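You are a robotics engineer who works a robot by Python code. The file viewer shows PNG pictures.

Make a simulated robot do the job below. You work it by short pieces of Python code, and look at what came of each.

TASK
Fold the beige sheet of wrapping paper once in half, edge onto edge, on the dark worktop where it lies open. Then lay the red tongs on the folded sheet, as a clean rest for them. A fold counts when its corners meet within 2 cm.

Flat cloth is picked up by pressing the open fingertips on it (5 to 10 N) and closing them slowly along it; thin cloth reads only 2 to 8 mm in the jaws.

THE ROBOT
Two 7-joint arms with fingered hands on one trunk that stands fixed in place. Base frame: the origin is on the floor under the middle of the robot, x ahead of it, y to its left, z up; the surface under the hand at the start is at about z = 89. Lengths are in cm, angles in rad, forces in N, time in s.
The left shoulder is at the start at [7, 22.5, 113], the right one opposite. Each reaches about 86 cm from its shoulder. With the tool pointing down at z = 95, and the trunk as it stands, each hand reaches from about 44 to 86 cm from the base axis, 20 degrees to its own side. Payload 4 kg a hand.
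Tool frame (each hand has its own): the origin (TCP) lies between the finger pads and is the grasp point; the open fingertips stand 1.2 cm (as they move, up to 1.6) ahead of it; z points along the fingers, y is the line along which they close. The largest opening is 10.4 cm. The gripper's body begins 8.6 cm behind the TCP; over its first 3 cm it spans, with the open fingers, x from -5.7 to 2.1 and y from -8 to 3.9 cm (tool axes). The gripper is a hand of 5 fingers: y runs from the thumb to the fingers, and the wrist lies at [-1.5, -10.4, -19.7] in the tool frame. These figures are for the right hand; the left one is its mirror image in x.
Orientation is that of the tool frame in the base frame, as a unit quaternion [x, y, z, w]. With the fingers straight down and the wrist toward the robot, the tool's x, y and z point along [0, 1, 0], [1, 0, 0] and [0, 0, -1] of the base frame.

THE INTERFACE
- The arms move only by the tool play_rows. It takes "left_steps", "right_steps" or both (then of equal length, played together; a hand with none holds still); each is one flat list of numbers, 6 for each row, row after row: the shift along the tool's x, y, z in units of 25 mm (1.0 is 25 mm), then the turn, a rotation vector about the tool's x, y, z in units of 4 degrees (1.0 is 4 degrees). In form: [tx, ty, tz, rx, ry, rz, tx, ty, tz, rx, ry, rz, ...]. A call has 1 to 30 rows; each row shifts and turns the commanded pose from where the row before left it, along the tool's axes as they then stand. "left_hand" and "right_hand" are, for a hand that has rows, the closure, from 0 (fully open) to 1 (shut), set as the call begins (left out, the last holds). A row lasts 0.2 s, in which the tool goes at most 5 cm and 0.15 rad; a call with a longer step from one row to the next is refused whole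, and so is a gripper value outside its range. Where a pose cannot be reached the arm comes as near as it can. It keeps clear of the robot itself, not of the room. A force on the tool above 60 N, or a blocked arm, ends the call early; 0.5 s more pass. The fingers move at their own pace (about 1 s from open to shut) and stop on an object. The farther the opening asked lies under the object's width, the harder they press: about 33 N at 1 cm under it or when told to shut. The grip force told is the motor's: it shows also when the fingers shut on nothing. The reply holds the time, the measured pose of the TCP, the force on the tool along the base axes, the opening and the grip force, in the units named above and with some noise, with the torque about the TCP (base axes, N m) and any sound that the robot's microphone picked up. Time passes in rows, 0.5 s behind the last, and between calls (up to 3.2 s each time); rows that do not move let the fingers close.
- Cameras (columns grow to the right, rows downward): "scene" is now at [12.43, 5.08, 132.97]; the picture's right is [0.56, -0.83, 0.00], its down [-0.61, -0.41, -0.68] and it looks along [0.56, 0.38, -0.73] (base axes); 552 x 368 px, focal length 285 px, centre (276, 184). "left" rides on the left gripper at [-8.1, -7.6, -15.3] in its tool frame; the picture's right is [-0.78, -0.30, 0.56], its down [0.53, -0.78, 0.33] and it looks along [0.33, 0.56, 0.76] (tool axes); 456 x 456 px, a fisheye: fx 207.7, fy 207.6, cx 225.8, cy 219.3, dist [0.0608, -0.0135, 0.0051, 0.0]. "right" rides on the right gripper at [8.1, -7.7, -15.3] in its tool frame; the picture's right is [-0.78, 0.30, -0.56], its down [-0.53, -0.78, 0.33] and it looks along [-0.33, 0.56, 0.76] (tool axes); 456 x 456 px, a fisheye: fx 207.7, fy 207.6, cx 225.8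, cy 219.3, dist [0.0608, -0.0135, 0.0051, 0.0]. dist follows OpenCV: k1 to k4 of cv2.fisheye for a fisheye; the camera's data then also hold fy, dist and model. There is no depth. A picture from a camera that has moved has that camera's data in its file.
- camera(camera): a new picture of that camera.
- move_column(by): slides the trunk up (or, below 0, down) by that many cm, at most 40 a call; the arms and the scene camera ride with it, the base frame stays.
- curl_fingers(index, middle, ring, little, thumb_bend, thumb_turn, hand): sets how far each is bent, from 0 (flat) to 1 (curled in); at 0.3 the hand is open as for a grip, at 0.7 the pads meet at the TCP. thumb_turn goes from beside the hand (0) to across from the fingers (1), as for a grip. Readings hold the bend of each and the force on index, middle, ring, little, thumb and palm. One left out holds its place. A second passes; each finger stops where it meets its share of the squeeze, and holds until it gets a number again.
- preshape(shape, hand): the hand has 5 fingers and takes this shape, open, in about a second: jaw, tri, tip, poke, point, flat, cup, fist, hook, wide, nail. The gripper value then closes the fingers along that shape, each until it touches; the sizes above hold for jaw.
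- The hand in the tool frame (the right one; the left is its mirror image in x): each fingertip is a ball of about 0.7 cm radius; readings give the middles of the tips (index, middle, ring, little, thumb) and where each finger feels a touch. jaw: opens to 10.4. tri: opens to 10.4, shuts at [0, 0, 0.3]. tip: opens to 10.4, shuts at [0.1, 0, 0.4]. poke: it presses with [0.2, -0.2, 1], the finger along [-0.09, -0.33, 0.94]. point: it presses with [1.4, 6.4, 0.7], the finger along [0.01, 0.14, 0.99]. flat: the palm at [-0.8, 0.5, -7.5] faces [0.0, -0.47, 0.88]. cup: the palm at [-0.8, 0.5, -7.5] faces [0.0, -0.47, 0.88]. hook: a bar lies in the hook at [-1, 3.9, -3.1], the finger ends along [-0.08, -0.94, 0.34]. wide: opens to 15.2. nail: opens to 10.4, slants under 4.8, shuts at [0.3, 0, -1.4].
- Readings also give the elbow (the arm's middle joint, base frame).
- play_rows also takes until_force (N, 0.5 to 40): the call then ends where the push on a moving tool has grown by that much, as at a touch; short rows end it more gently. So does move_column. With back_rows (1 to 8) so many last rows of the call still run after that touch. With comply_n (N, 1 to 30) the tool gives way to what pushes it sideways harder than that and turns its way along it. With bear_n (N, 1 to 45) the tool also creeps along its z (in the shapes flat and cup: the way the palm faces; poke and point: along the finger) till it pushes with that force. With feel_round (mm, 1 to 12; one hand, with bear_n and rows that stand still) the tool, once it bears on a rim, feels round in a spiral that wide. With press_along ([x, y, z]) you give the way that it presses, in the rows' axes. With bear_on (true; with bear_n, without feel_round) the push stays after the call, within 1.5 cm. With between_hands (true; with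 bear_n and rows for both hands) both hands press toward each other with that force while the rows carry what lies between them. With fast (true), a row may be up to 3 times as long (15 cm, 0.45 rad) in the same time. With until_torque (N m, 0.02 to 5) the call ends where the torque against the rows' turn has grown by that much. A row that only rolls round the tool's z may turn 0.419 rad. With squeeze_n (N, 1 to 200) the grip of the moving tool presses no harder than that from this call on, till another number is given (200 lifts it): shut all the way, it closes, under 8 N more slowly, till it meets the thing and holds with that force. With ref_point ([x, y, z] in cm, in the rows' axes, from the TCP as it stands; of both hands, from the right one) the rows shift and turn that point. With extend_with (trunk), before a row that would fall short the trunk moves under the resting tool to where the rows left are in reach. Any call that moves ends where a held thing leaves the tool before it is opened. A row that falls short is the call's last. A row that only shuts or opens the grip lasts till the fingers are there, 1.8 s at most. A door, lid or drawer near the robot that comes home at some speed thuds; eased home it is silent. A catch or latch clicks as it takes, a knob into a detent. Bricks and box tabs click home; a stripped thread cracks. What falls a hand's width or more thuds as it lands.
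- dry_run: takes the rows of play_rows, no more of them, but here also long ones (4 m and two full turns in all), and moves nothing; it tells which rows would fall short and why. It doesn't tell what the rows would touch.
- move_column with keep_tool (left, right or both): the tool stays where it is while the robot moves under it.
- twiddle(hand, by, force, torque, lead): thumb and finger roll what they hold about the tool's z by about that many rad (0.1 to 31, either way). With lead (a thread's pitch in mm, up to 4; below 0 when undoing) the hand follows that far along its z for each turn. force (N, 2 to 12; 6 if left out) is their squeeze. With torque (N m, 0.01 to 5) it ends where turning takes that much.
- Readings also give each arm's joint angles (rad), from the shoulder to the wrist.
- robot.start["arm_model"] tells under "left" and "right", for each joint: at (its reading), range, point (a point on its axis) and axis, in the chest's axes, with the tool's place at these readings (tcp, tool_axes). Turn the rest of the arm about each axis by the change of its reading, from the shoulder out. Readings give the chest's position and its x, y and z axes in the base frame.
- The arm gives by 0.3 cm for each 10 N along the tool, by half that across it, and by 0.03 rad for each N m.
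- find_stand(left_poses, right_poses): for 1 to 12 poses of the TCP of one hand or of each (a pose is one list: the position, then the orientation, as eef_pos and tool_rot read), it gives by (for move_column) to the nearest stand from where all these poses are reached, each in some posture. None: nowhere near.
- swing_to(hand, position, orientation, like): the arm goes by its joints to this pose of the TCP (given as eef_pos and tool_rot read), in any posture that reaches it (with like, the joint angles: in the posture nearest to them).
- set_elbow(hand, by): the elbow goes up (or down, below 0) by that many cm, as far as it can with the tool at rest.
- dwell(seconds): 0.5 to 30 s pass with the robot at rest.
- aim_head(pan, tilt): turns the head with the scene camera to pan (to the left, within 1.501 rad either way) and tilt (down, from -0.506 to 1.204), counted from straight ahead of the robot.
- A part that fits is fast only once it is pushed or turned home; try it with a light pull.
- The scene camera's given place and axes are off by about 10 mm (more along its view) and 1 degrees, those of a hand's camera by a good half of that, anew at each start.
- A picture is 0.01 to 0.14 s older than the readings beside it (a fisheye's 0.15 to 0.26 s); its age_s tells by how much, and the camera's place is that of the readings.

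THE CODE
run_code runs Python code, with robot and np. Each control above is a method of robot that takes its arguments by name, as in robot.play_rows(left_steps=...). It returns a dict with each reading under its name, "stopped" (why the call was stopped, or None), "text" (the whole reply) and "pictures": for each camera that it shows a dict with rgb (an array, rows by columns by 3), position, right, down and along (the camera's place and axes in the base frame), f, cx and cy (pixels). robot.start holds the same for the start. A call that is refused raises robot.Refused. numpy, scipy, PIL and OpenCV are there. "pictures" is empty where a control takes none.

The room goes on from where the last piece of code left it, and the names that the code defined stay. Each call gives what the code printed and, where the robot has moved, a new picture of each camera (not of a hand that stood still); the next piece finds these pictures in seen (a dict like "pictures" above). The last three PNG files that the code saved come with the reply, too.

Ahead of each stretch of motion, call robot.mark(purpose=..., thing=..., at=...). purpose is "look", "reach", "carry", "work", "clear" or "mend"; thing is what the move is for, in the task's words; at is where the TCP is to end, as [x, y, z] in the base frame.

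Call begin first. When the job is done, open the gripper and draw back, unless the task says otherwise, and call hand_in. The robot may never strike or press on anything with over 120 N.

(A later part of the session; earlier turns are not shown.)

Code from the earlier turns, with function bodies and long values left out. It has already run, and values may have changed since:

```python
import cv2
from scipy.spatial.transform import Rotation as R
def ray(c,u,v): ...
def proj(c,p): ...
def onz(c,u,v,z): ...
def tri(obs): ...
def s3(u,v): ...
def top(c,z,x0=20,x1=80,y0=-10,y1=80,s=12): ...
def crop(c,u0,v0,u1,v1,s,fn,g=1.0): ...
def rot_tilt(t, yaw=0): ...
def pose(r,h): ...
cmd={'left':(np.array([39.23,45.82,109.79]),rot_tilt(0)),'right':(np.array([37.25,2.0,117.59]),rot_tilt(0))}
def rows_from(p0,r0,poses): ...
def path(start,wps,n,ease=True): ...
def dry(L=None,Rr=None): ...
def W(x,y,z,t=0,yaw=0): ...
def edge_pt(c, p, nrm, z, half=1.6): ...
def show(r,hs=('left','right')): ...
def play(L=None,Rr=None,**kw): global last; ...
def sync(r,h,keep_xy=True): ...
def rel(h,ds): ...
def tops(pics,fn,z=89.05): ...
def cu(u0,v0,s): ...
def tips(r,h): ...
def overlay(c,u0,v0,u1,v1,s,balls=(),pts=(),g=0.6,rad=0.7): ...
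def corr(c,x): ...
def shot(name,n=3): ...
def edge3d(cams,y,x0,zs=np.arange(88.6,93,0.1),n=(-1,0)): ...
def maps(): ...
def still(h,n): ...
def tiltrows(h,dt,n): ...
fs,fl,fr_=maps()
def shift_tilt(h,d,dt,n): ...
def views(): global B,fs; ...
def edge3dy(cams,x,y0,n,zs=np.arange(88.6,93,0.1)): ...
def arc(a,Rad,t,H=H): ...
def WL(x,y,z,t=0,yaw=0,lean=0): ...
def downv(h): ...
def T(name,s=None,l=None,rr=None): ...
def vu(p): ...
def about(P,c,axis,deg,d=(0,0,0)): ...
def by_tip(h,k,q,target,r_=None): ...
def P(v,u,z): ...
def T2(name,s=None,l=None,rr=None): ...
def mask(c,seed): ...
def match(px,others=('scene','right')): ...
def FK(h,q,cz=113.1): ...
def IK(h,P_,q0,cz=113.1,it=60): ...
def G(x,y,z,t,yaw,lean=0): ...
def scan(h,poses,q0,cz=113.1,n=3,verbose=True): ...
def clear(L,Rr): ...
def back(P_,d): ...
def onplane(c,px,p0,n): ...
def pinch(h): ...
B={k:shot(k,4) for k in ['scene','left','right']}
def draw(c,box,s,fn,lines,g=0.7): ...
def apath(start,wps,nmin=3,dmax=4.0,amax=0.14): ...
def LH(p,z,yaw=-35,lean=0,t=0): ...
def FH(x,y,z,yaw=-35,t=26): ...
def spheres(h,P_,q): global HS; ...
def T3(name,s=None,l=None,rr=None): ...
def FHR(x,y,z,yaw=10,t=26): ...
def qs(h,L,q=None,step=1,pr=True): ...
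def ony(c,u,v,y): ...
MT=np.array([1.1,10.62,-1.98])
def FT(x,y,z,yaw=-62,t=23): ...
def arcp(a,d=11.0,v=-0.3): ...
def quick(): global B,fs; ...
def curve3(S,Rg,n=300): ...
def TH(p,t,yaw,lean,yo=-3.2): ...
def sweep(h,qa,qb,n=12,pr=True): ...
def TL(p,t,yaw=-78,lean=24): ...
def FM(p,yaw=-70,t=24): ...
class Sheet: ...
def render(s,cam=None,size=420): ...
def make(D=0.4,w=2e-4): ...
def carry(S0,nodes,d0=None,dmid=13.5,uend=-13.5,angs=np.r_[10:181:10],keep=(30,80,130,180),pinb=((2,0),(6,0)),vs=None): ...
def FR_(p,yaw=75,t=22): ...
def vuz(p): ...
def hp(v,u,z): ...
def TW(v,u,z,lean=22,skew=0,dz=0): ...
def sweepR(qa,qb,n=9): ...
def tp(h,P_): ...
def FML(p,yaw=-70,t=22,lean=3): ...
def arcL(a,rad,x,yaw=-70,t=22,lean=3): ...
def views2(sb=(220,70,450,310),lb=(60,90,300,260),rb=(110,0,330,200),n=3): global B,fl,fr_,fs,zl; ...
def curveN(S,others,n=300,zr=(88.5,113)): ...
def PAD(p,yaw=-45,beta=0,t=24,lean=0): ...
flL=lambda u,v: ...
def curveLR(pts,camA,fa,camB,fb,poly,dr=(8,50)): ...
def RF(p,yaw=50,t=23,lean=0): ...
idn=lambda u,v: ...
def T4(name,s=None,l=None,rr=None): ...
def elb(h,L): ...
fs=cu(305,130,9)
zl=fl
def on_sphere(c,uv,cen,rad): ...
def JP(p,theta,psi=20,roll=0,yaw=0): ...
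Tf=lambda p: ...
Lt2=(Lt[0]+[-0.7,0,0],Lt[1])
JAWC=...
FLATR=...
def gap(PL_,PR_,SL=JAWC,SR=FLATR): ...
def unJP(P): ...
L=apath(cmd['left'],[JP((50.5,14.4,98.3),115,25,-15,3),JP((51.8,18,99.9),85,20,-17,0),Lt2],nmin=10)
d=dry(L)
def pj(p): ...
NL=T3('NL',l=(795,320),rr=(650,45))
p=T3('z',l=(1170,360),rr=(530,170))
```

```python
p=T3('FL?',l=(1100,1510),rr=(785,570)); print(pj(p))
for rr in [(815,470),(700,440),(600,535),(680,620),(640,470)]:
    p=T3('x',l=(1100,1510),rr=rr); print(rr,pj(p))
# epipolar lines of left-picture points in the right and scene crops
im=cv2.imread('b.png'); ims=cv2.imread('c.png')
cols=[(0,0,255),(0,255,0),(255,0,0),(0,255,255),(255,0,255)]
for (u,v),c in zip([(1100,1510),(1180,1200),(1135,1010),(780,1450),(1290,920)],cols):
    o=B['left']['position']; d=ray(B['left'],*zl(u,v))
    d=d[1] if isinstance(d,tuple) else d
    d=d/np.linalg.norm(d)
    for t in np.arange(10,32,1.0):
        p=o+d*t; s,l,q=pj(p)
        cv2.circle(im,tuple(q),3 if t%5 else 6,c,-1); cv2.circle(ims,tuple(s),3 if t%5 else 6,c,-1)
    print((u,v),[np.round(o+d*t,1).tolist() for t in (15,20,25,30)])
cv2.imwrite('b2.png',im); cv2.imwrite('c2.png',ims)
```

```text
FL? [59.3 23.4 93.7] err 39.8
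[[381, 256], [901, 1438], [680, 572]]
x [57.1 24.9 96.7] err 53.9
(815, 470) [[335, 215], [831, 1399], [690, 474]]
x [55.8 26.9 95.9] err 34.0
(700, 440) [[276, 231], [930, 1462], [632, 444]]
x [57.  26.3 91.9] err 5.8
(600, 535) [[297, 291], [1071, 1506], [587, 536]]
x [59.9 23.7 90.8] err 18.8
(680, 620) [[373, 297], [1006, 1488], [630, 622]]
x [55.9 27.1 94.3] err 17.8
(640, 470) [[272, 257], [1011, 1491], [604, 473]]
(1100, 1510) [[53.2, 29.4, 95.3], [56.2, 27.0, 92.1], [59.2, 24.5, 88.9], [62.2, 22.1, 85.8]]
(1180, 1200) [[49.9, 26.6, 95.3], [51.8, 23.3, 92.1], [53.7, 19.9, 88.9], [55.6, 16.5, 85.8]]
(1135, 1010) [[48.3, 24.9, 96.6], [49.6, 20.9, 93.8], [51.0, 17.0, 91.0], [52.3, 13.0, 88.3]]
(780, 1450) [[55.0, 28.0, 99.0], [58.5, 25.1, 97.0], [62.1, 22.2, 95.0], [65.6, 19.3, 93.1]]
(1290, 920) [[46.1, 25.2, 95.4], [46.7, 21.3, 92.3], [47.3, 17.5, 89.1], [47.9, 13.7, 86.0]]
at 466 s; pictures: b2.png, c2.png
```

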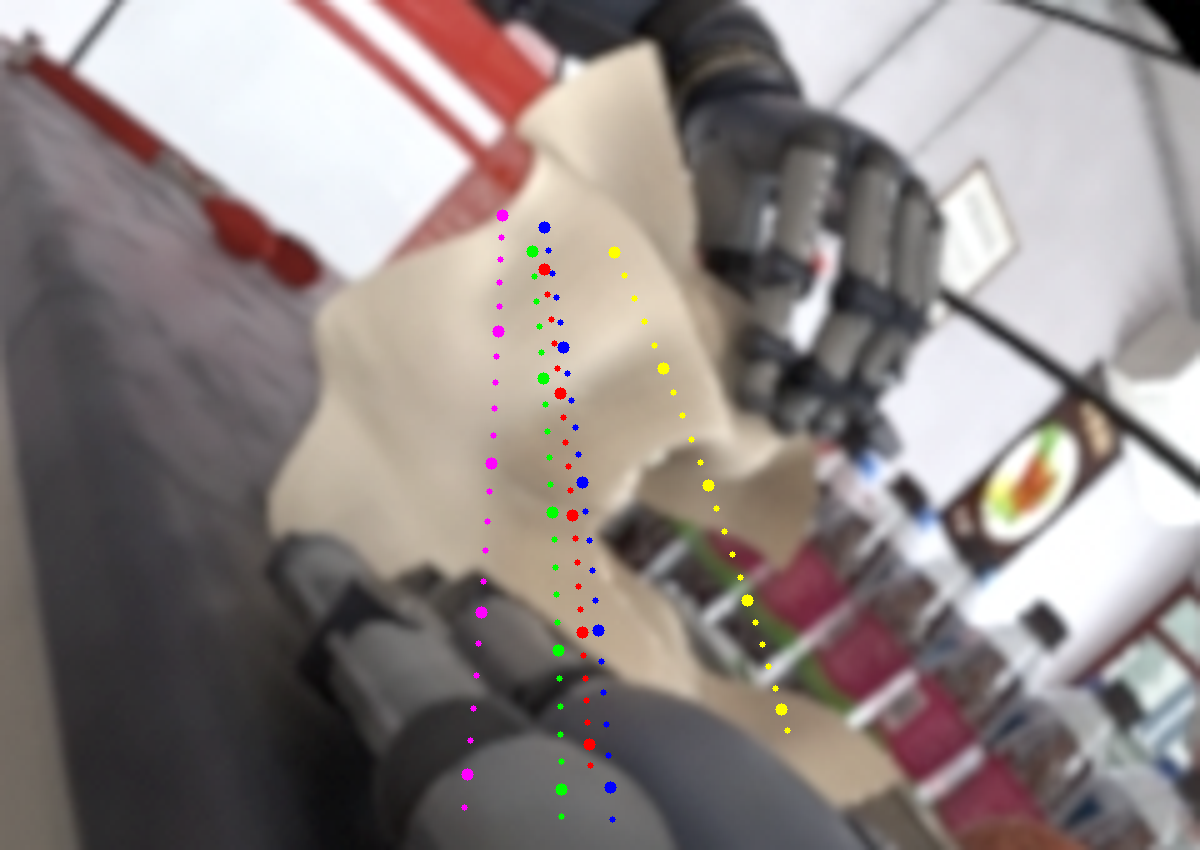

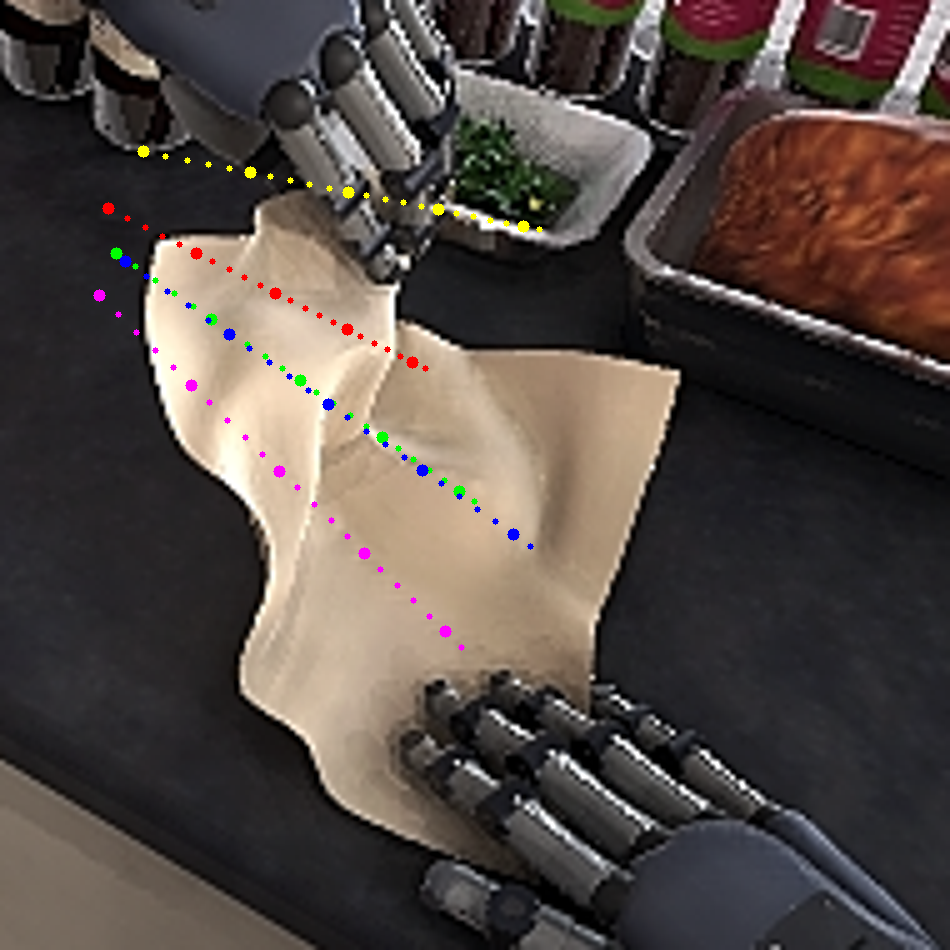

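```python
robot.mark(purpose='mend',thing='beige sheet of wrapping paper',at=[48,29,98])
L=apath(cmd['left'],[JP((50.5,25,99.6),55,14,-14,2),JP((48,29,98),50,15,-5,4)],nmin=8)
d=dry(L); print(len(L),d[:300]); clear(L,None); print(elb('left',L))
ql=qs('left',L,pr=False)[-1][0]; c,rad=spheres('left',L[-1],ql); print(np.round(np.c_[c,rad],1))
```

```text
8 every row is in reach
left fingertips at the last pose, as now bent (base frame): [[47.6, 28.3, 97.8], [49.0, 28.7, 98.1], [50.5, 29.5, 98.7], [51.7, 30.4, 100.1], [48.1, 29.5, 97.1]]
gap between the arms: [15.7, 16.0, 16.4, 16.8, 17.2, 17.5, 17.7, 17.8] 
lowest non-tip part: 87.0
([[24.0, 50.0, 106.0], [19.0, 52.0, 105.0], [14.0, 53.0, 103.0], [13.0, 53.0, 102.0]], array([ 0.34,  1.18, -0.24,  1.65,  2.51, -1.22, -1.6 ]), np.float64(0.0))
[[ 47.4  26.4  99.6   1. ]
 [ 48.2  31.2  95.9   1. ]
 [ 46.1  28.3 103.3   1.2]
 [ 47.8  30.1 102.5   1.2]
 [ 49.3  30.8 103.    1.2]
 [ 50.4  32.  104.    1.2]
 [ 44.8  31.9 105.2   1.5]
 [ 46.6  32.2 105.7   1.5]
 [ 48.2  32.9 106.2   1.5]
 [ 49.5  33.8 106.9   1.5]
 [ 46.9  34.5  98.3   1.2]
 [ 45.9  37.1 100.6   1.8]
 [ 44.9  36.3 105.    2.6]
 [ 48.2  36.9 105.9   2.6]
 [ 44.4  40.2 104.2   2.6]
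 [ 47.7  40.8 105.1   2.6]
 [ 45.   44.2 105.1   4. ]
 [ 43.8  49.4 106.    5.5]
 [ 35.1  44.4 102.3   2.8]
 [ 39.4  45.7 103.6   1.5]
 [ 39.2  50.  105.4   5.5]
 [ 34.9  50.4 104.9   5.5]
 [ 30.5  50.9 104.3   5.5]
 [ 26.2  51.4 103.8   5.5]
 [ 21.9  51.9 103.3   5.5]
 [ 17.5  52.3 102.7   5.5]
 [ 13.2  52.8 102.2   5.5]]
at 466 s; pictures: scene
```

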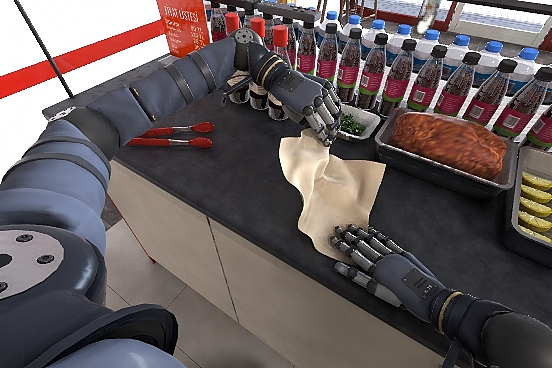

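```python
r=play(L,until_force=6); show(r)
views2(sb=(230,90,440,280),lb=(100,60,400,400),rb=(170,40,420,220))
```

```text
t 469.9 stopped None
left pos [48.13 29.07 97.82] cmd [48. 29. 98.] roterr deg [ 0.04  0.24 -0.13] F [1.4, -1.0, -0.8] M [0.02, -0.01, 0.02] w 0.01 gf 11.7
   ff [0.0, 0.0, 0.0, 0.0, 0.0, 0.0] tips [[-0.45, 0.49, 0.5], [1.03, 0.23, 0.44], [2.73, 0.0, -0.03], [4.28, 0.17, -1.16], [0.01, -0.9, 0.28]] elbow [13.51, 54.37, 108.42]
right pos [37.5   3.68 83.93] cmd [37.57  3.56 83.8 ] roterr deg [ 2.86 -2.45 -0.12] F [-0.6, -1.0, 17.5] M [1.37, -0.91, 0.04] w 9.57 gf 0.0
   ff [0.0, 0.7, 0.0, 0.0, 0.1, 0.1] tips [[1.11, 9.56, -2.48], [-1.08, 10.63, -2.0], [-3.32, 9.84, -2.44], [-5.51, 7.57, -3.54], [4.03, 5.73, -4.73]] elbow [25.47, -42.76, 95.37]
at 470 s; pictures: scene, left, a.png, b.png, c.png
```

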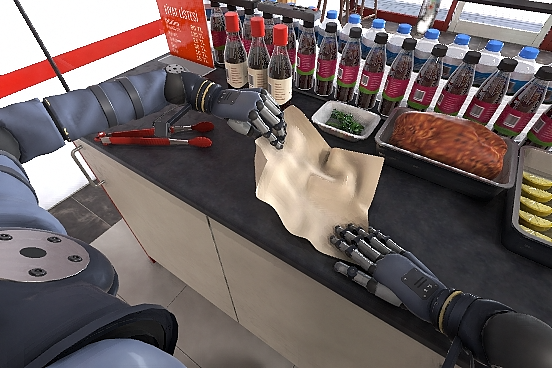

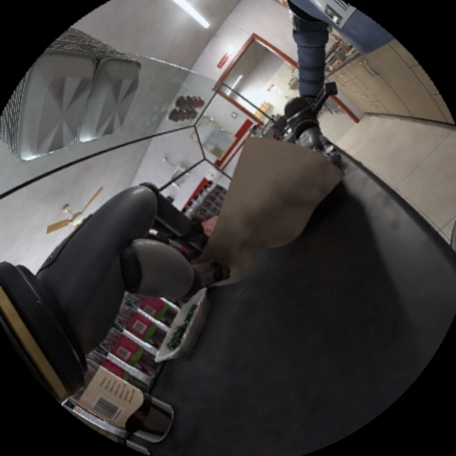

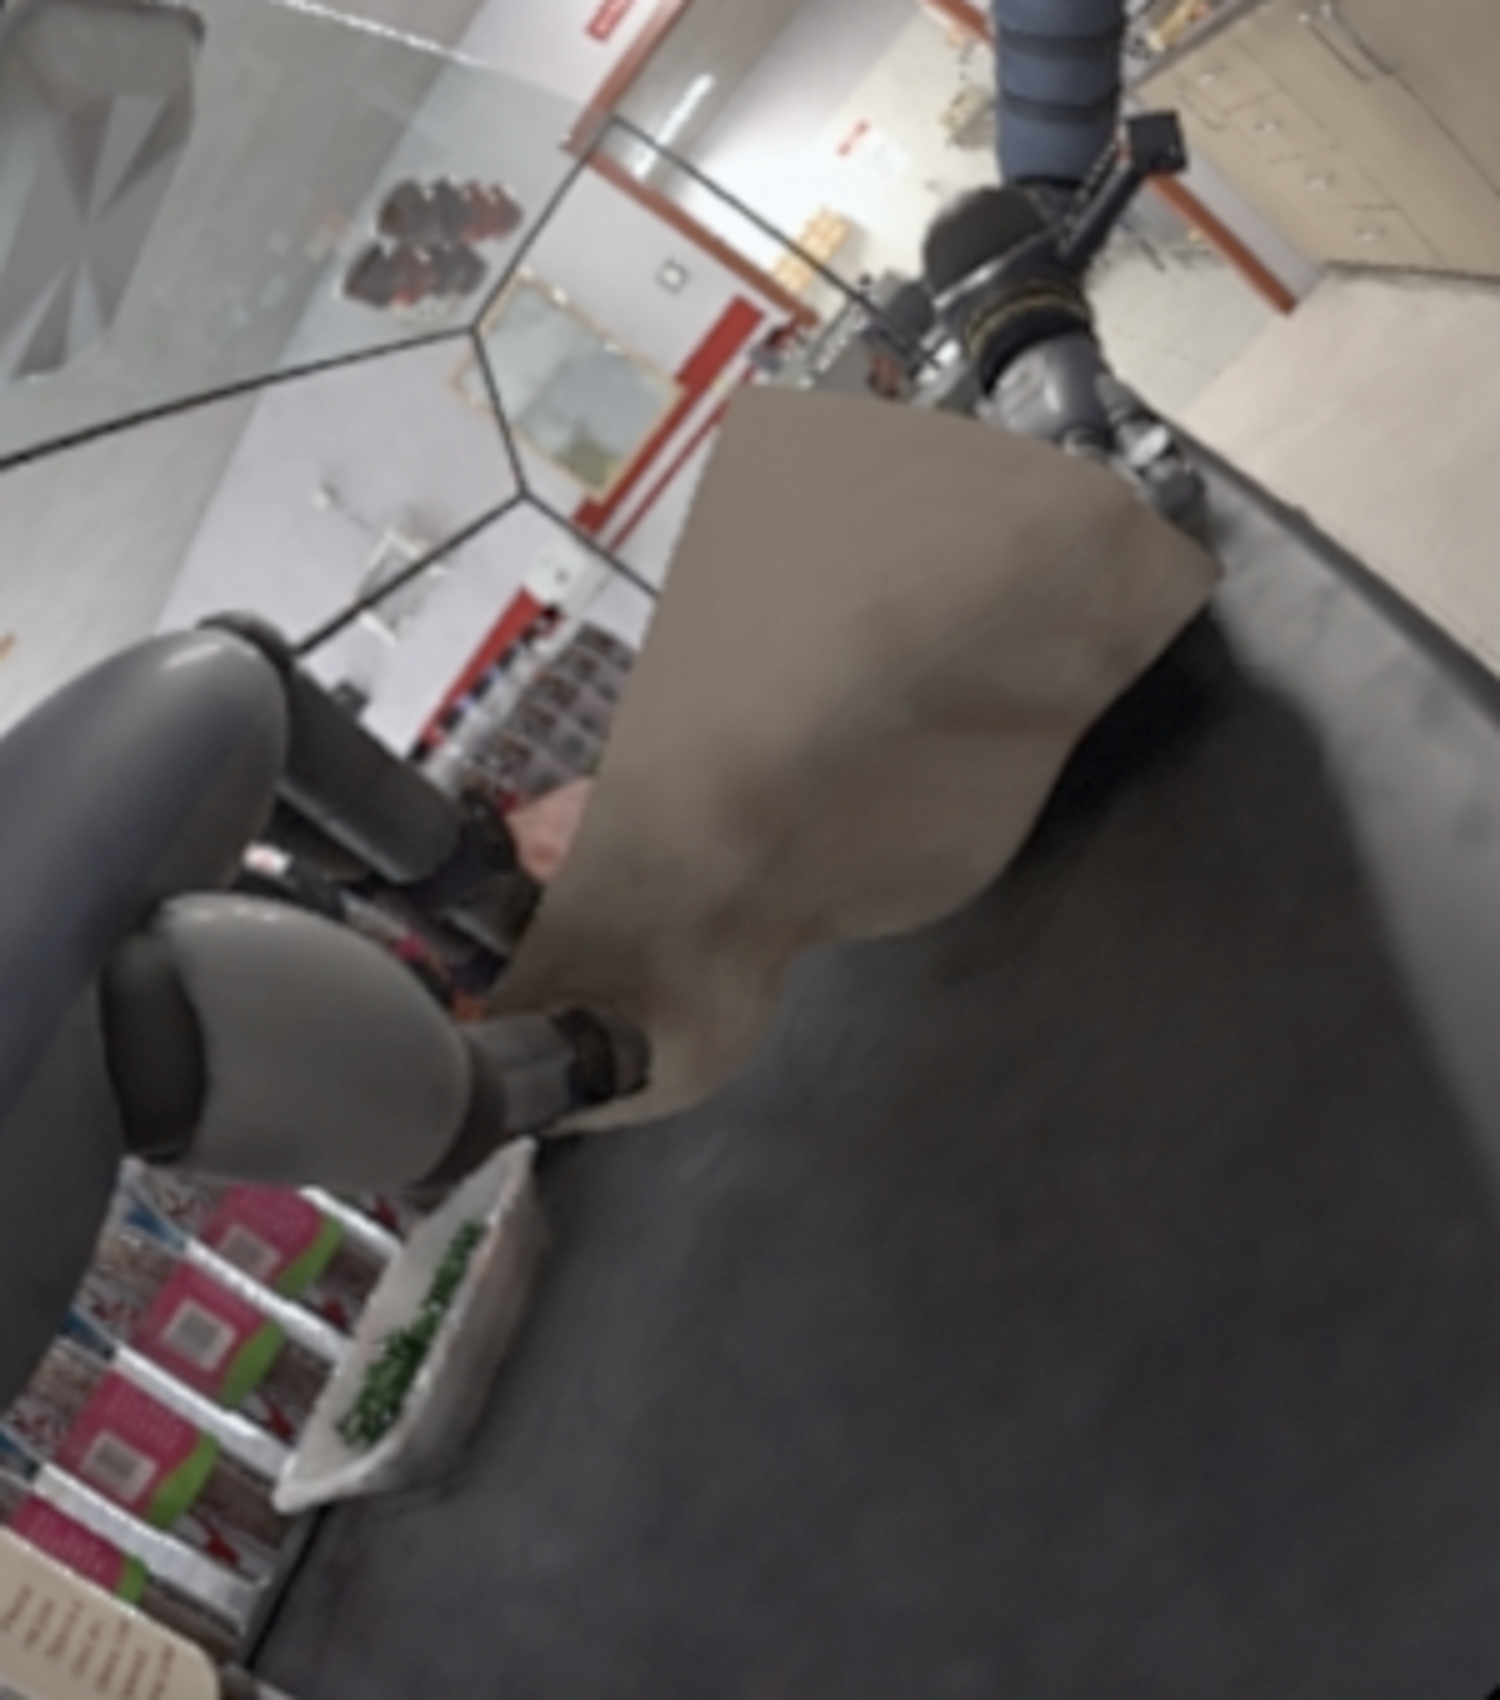

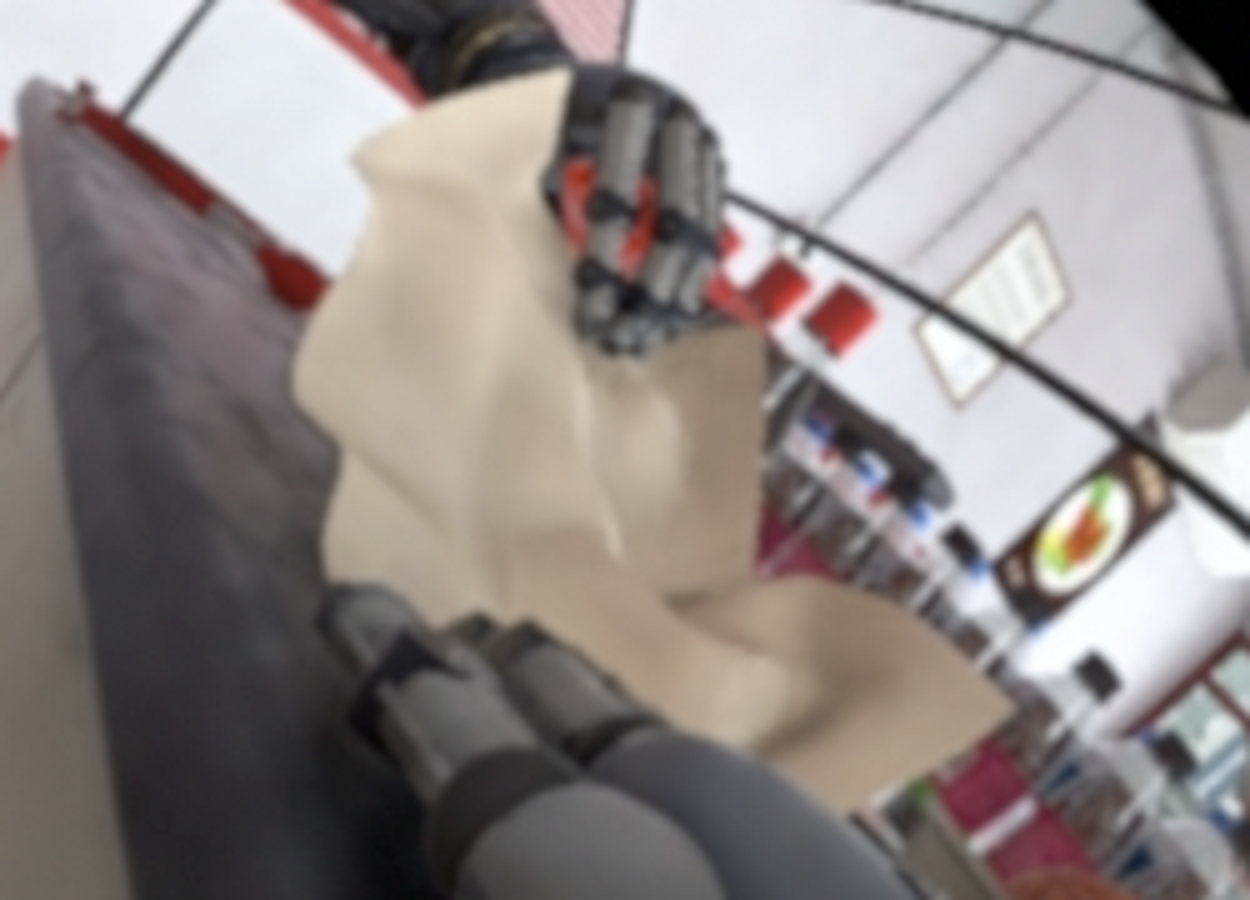

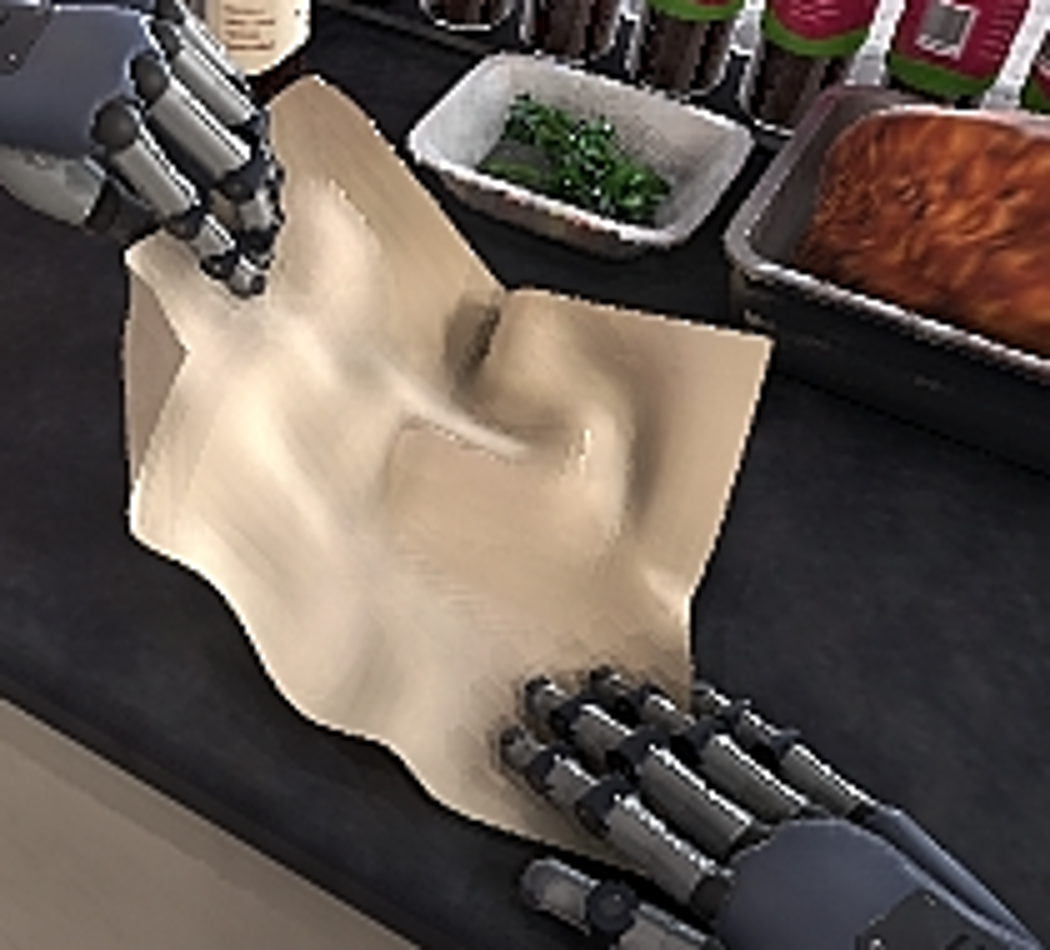

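```python
for k in B: print(k, B[k]['position'])
FR=T3('FR',s=(771,340),rr=(1015,712))
FL=T3('FL?',s=(318,75),rr=(765,330)); print(pj(FL))
NL=T3('NL',l=(735,388),rr=(570,70)); print(pj(NL))
p=T3('k',s=(130,515),rr=(355,160)); print(pj(p))
p=T3('k2',s=(300,715),rr=(297,385)); print(pj(p))
p=T3('k3',s=(385,742),rr=(340,452)); print(pj(p))
p=T3('ridge',s=(520,290),rr=(810,575)); print(pj(p))
p=T3('kinkend',s=(465,385),rr=(680,605)); print(pj(p))
p=T3('rk',s=(690,600),rr=(850,815)); print(pj(p))
far=curveN([(771,340),(700,322),(620,303),(560,294),(520,290)],[(B['right'],fr_,[(1015,712),(880,600),(830,577),(780,575),(700,595)])])
far2=curveN([(500,290),(460,235),(420,180),(380,125),(340,85),(318,75)],[(B['right'],fr_,[(750,640),(755,560),(760,450),(765,330),(700,325)])])
```

```text
scene [ 11.54   4.91 133.36]
left [ 35.72  42.27 101.52]
right [25.28 -4.83 95.56]
FR [54.4  9.9 98.8] err 0.5
FL? [ 54.6  29.4 103. ] err 0.3
[[320, 74], [218, 1024], [764, 329]]
NL [ 39.1  25.  102.5] err 2.1
[[187, 349], [729, 377], [568, 76]]
k [36.3 25.6 96.6] err 0.2
[[129, 516], [1120, 494], [356, 160]]
k2 [35.8 18.1 91.4] err 1.3
[[304, 712], [1228, 559], [290, 383]]
k3 [36.4 15.2 91.3] err 0.2
[[386, 742], [1185, 545], [339, 452]]
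ridge [54.6 19.3 96.9] err 2.5
[[531, 286], [582, 920], [798, 569]]
kinkend [52.4 20.2 93. ] err 1.9
[[473, 382], [729, 978], [671, 601]]
rk [46.9  7.8 93.4] err 7.4
[[719, 596], [875, 662], [813, 792]]
(771, 340) [54.3 10.  98.8] [0.2]
(700, 322) [54.3 12.6 98.5] [0.2]
(620, 303) [54.1 15.6 98.1] [0.2]
(560, 294) [54.2 18.  97.4] [0.]
(520, 290) [54.8 19.8 96.3] [0.1]
(500, 290) [55.4 20.8 95.5] [0.1]
(460, 235) [56.  23.2 96.9] [0.1]
(420, 180) [56.5 25.5 98.4] [0.1]
(380, 125) [ 57.   27.8 100. ] [0.1]
(340, 85) [ 55.9  29.2 101.9] [0.]
(318, 75) [ 54.6  29.5 102.9] [0.1]
at 470 s; pictures: none, as the robot has not moved
```

```python
p,q=pose(r,'right'); cmd['right']=(p+[0,0,-0.6],cmd['right'][1])
print(cmd['right'][0]+cmd['right'][1].apply(MT*[-1,1,1]))
Rr=apath(cmd['right'],[RF((42.3,11,95),68,18),RF((46,13,102),70,18),RF((53,18,103),72,18)],nmin=8)
d=dry(None,Rr); print(len(Rr),d[:300]); clear(None,Rr); print(elb('right',Rr))
for P_ in [RF((57,21,90),72,18),RF((57,21,90),85,18),RF((57,21,90),62,18)]:
    R2_=apath(Rr[-1],[P_]); print(elb('right',Rr+R2_)); print(np.round(tp('right',P_),1))
    qr=qs('right',Rr+R2_,pr=False)[-1][0]; c,rad=spheres('right',P_,qr); print(np.round(np.c_[c,rad],1)[-11:-5].tolist())
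```

```text
[42.24 12.   88.45]
9 every row is in reach
right fingertips at the last pose, as now bent (base frame): [[50.6, 17.4, 102.5], [53.1, 17.8, 102.3], [54.9, 16.2, 102.5], [56.2, 13.2, 102.9], [46.4, 14.2, 103.4]]
gap between the arms: [17.5, 16.8, 16.1, 14.7, 13.2, 11.6, 10.0, 8.7, 8.0] 
lowest non-tip part: 88.1
([[29.0, -43.0, 100.0], [32.0, -43.0, 106.0], [35.0, -39.0, 119.0], [37.0, -35.0, 122.0]], array([ 1.86,  0.44, -1.93,  1.85, -1.56,  0.33, -2.92]), np.float64(0.02))
([[29.0, -43.0, 100.0], [32.0, -43.0, 106.0], [35.0, -39.0, 119.0], [37.0, -34.0, 122.0], [39.0, -27.0, 120.0], [39.0, -27.0, 118.0]], array([ 1.76,  0.17, -2.26,  1.56, -1.86, -0.03, -2.62]), np.float64(0.04))
[[54.5 20.6 90.1]
 [57.  21.  90. ]
 [58.8 19.5 90.2]
 [60.1 16.4 90.5]
 [50.4 17.4 91.1]]
[[50.9, 1.0, 97.4, 4.0], [49.5, -3.3, 100.4, 5.5], [40.7, 2.3, 97.9, 2.8], [44.9, 0.4, 98.2, 1.5], [48.0, -6.9, 103.1, 5.5], [46.6, -10.2, 105.6, 5.5]]
([[29.0, -43.0, 100.0], [32.0, -43.0, 106.0], [35.0, -39.0, 119.0], [37.0, -35.0, 117.0], [36.0, -29.0, 100.0], [36.0, -27.0, 98.0]], array([ 1.05,  0.2 , -1.11,  1.25, -1.56,  0.93, -3.  ]), np.float64(21.35))
[[54.7 20.  90.1]
 [57.  21.  90. ]
 [59.1 19.9 90.2]
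 [61.1 17.2 90.5]
 [51.4 16.  91.1]]
[[55.6, 0.1, 97.4, 4.0], [55.2, -4.4, 100.4, 5.5], [45.4, -0.8, 97.9, 2.8], [49.9, -1.8, 98.2, 1.5], [53.3, -7.6, 100.6, 5.5], [50.4, -10.8, 100.2, 5.5]]
([[29.0, -43.0, 100.0], [32.0, -43.0, 106.0], [35.0, -39.0, 119.0], [36.0, -32.0, 125.0], [39.0, -31.0, 112.0], [39.0, -30.0, 110.0]], array([ 1.48,  0.3 , -1.87,  1.69, -2.41,  0.42, -2.27]), np.float64(0.02))
[[54.5 21.  90.1]
 [57.  21.  90. ]
 [58.5 19.2 90.2]
 [59.3 15.9 90.5]
 [49.9 18.6 91.1]]
[[47.5, 2.3, 97.4, 4.0], [45.4, -1.7, 100.4, 5.5], [37.7, 5.5, 97.9, 2.8], [41.6, 2.8, 98.2, 1.5], [44.4, -6.0, 101.8, 5.5], [43.5, -10.1, 103.2, 5.5]]
at 470 s; pictures: scene
```

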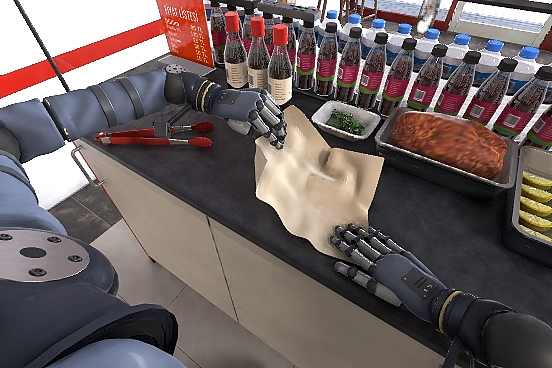

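```python
robot.mark(purpose='reach',thing='beige sheet of wrapping paper',at=[float(x) for x in RF((53,17,103),66,18)[0]])
cmd['right']=(cmd['right'][0]+[0,0,-0.7],cmd['right'][1])
Rr=apath(cmd['right'],[RF((42.3,11,95),67,18),RF((46,12.5,102),66,18),RF((53,17,103.5),66,18)],nmin=9)
d=dry(None,Rr); print(len(Rr),d[:300])
if 'short' not in d:
    r=play(None,Rr); show(r)
    views2(sb=(230,90,440,280),lb=(100,60,400,400),rb=(120,100,380,380))
```

```text
9 every row is in reach
right fingertips at the last pose, as now bent (base frame): [[50.6, 16.7, 103.7], [53.0, 16.8, 103.5], [54.7, 15.1, 103.7], [55.7, 11.9, 104.1], [46.0, 13.9, 104.6]]
t 472.5 stopped None
left pos [48.17 29.21 97.8 ] cmd [48. 29. 98.] roterr deg [ 0.04  0.45 -0.21] F [-0.6, 0.2, -0.2] M [0.02, -0.03, 0.0] w 0.01 gf 11.7
   ff [0.0, 0.0, 0.0, 0.0, 0.0, 0.1] tips [[-0.45, 0.49, 0.5], [1.0, 0.32, 0.54], [2.73, 0.0, -0.03], [4.28, 0.17, -1.16], [0.01, -0.9, 0.28]] elbow [13.36, 54.7, 108.46]
right pos [48.16  8.52 98.28] cmd [48.14  8.78 98.34] roterr deg [-0.23  0.02 -0.2 ] F [0.7, 0.3, 0.1] M [0.01, 0.03, -0.02] w 9.57 gf 0.0
   ff [0.1, 0.0, 0.0, 0.0, 0.0, 0.0] tips [[1.11, 9.56, -2.48], [-1.06, 10.56, -1.88], [-3.23, 9.31, -1.97], [-5.51, 7.57, -3.54], [4.03, 5.73, -4.73]] elbow [35.93, -35.11, 103.38]
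at 472 s; pictures: scene, right, a.png, b.png, c.png
```

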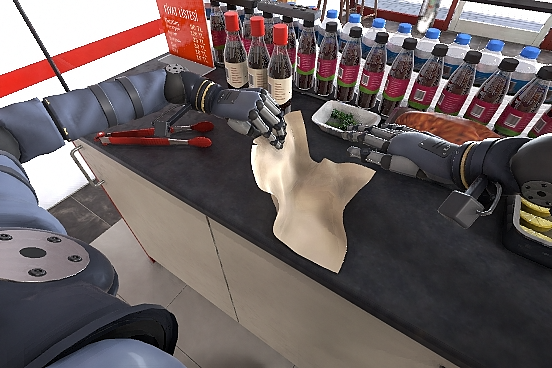

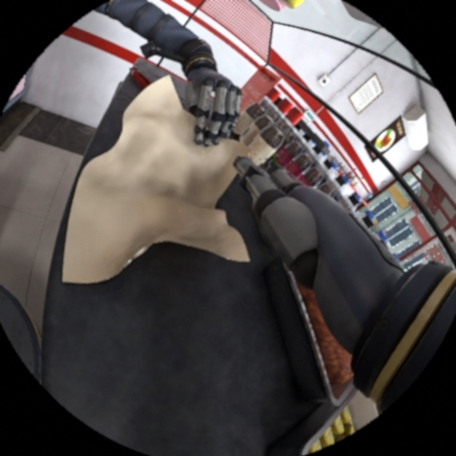

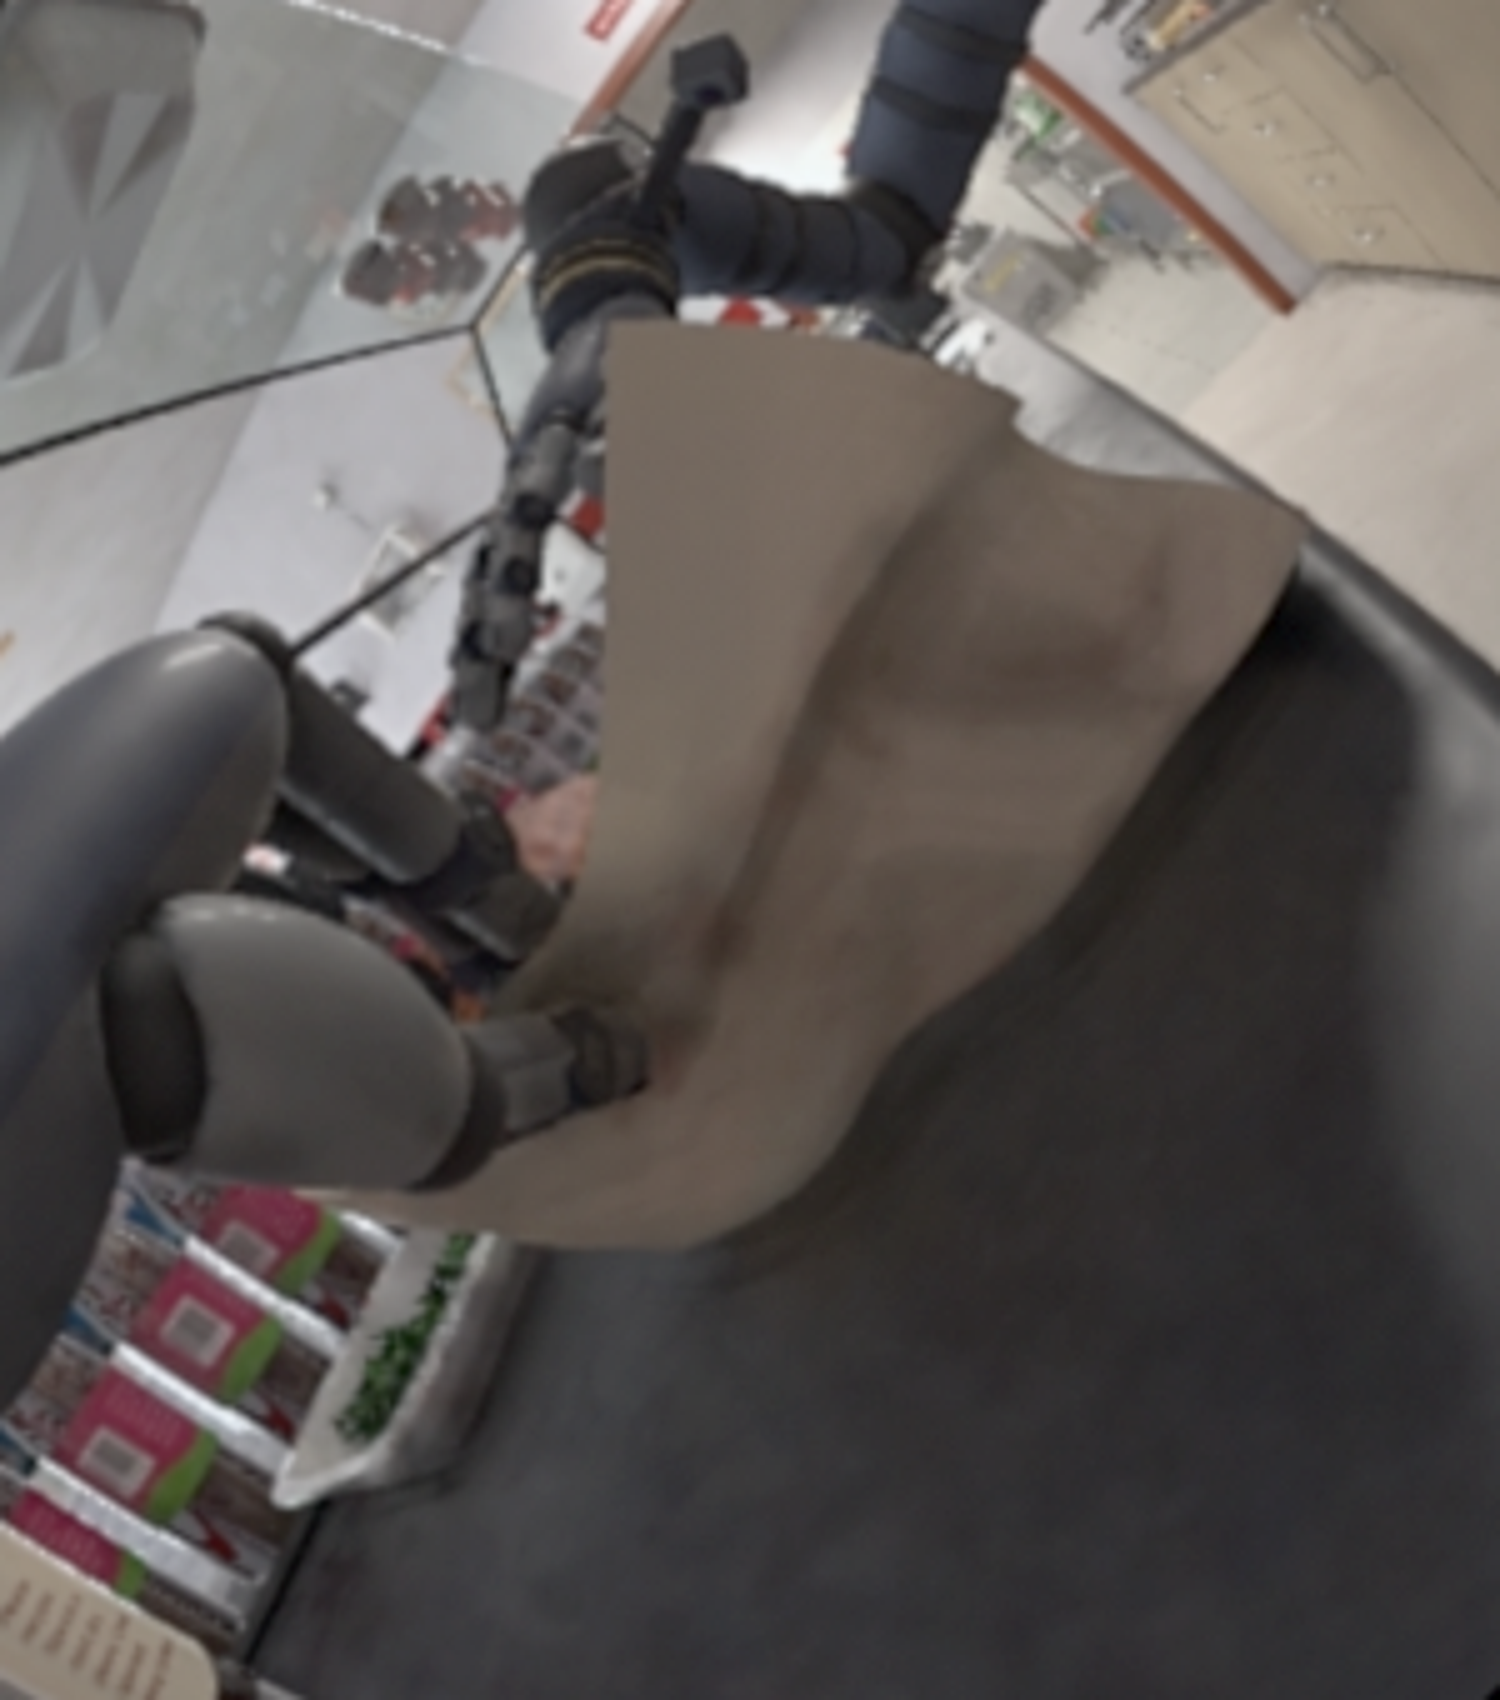

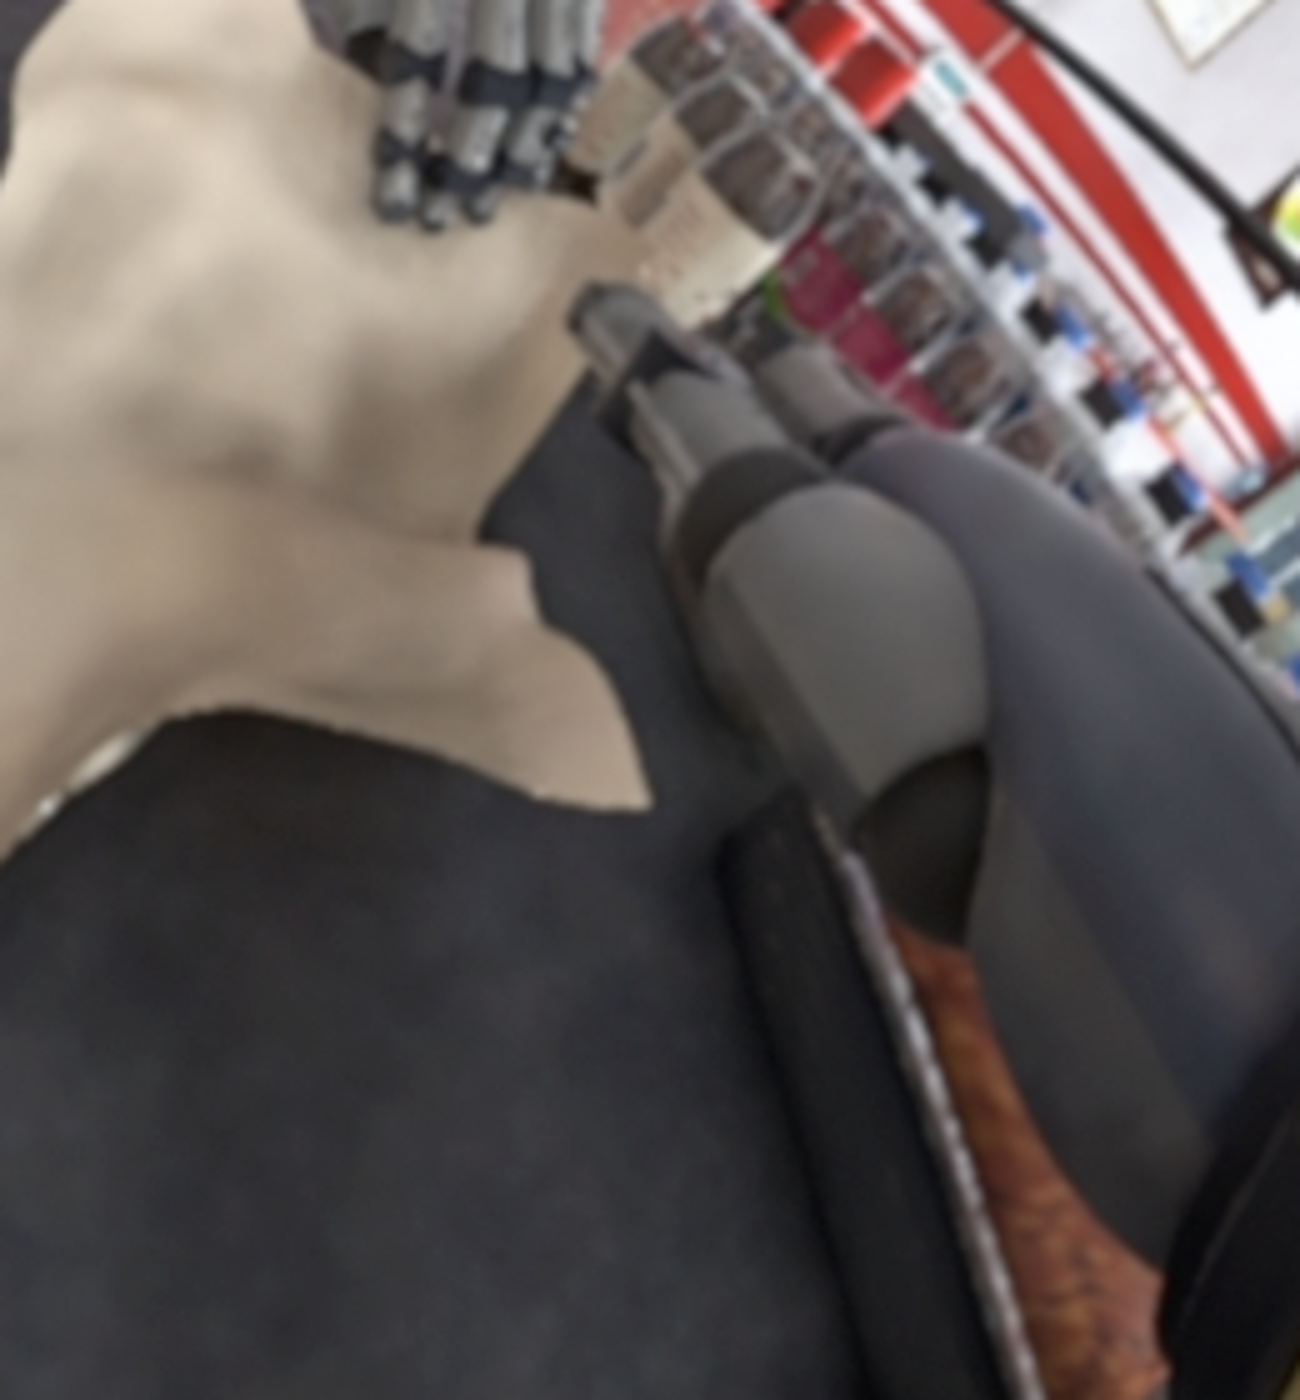

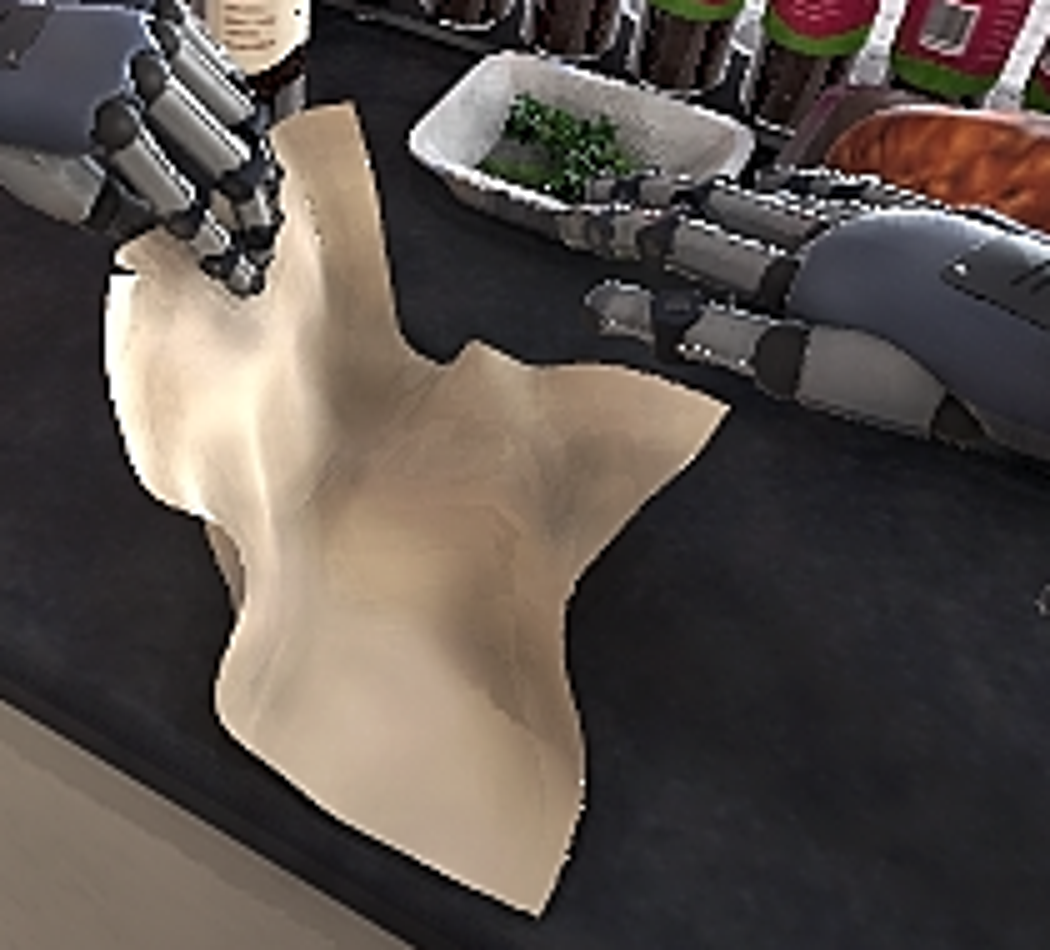

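```python
cmd['right']=(pose(r,'right')[0]+[0,0,0.05],cmd['right'][1])
views2(sb=(230,90,440,280),lb=(100,60,400,400),rb=(50,60,280,300))
for k in B: print(k, B[k]['position'])
```

```text
scene [ 11.74   5.03 133.33]
left [ 35.97  42.34 101.46]
right [ 35.61   1.26 110.49]
at 472 s; pictures: a.png, b.png, c.png
```

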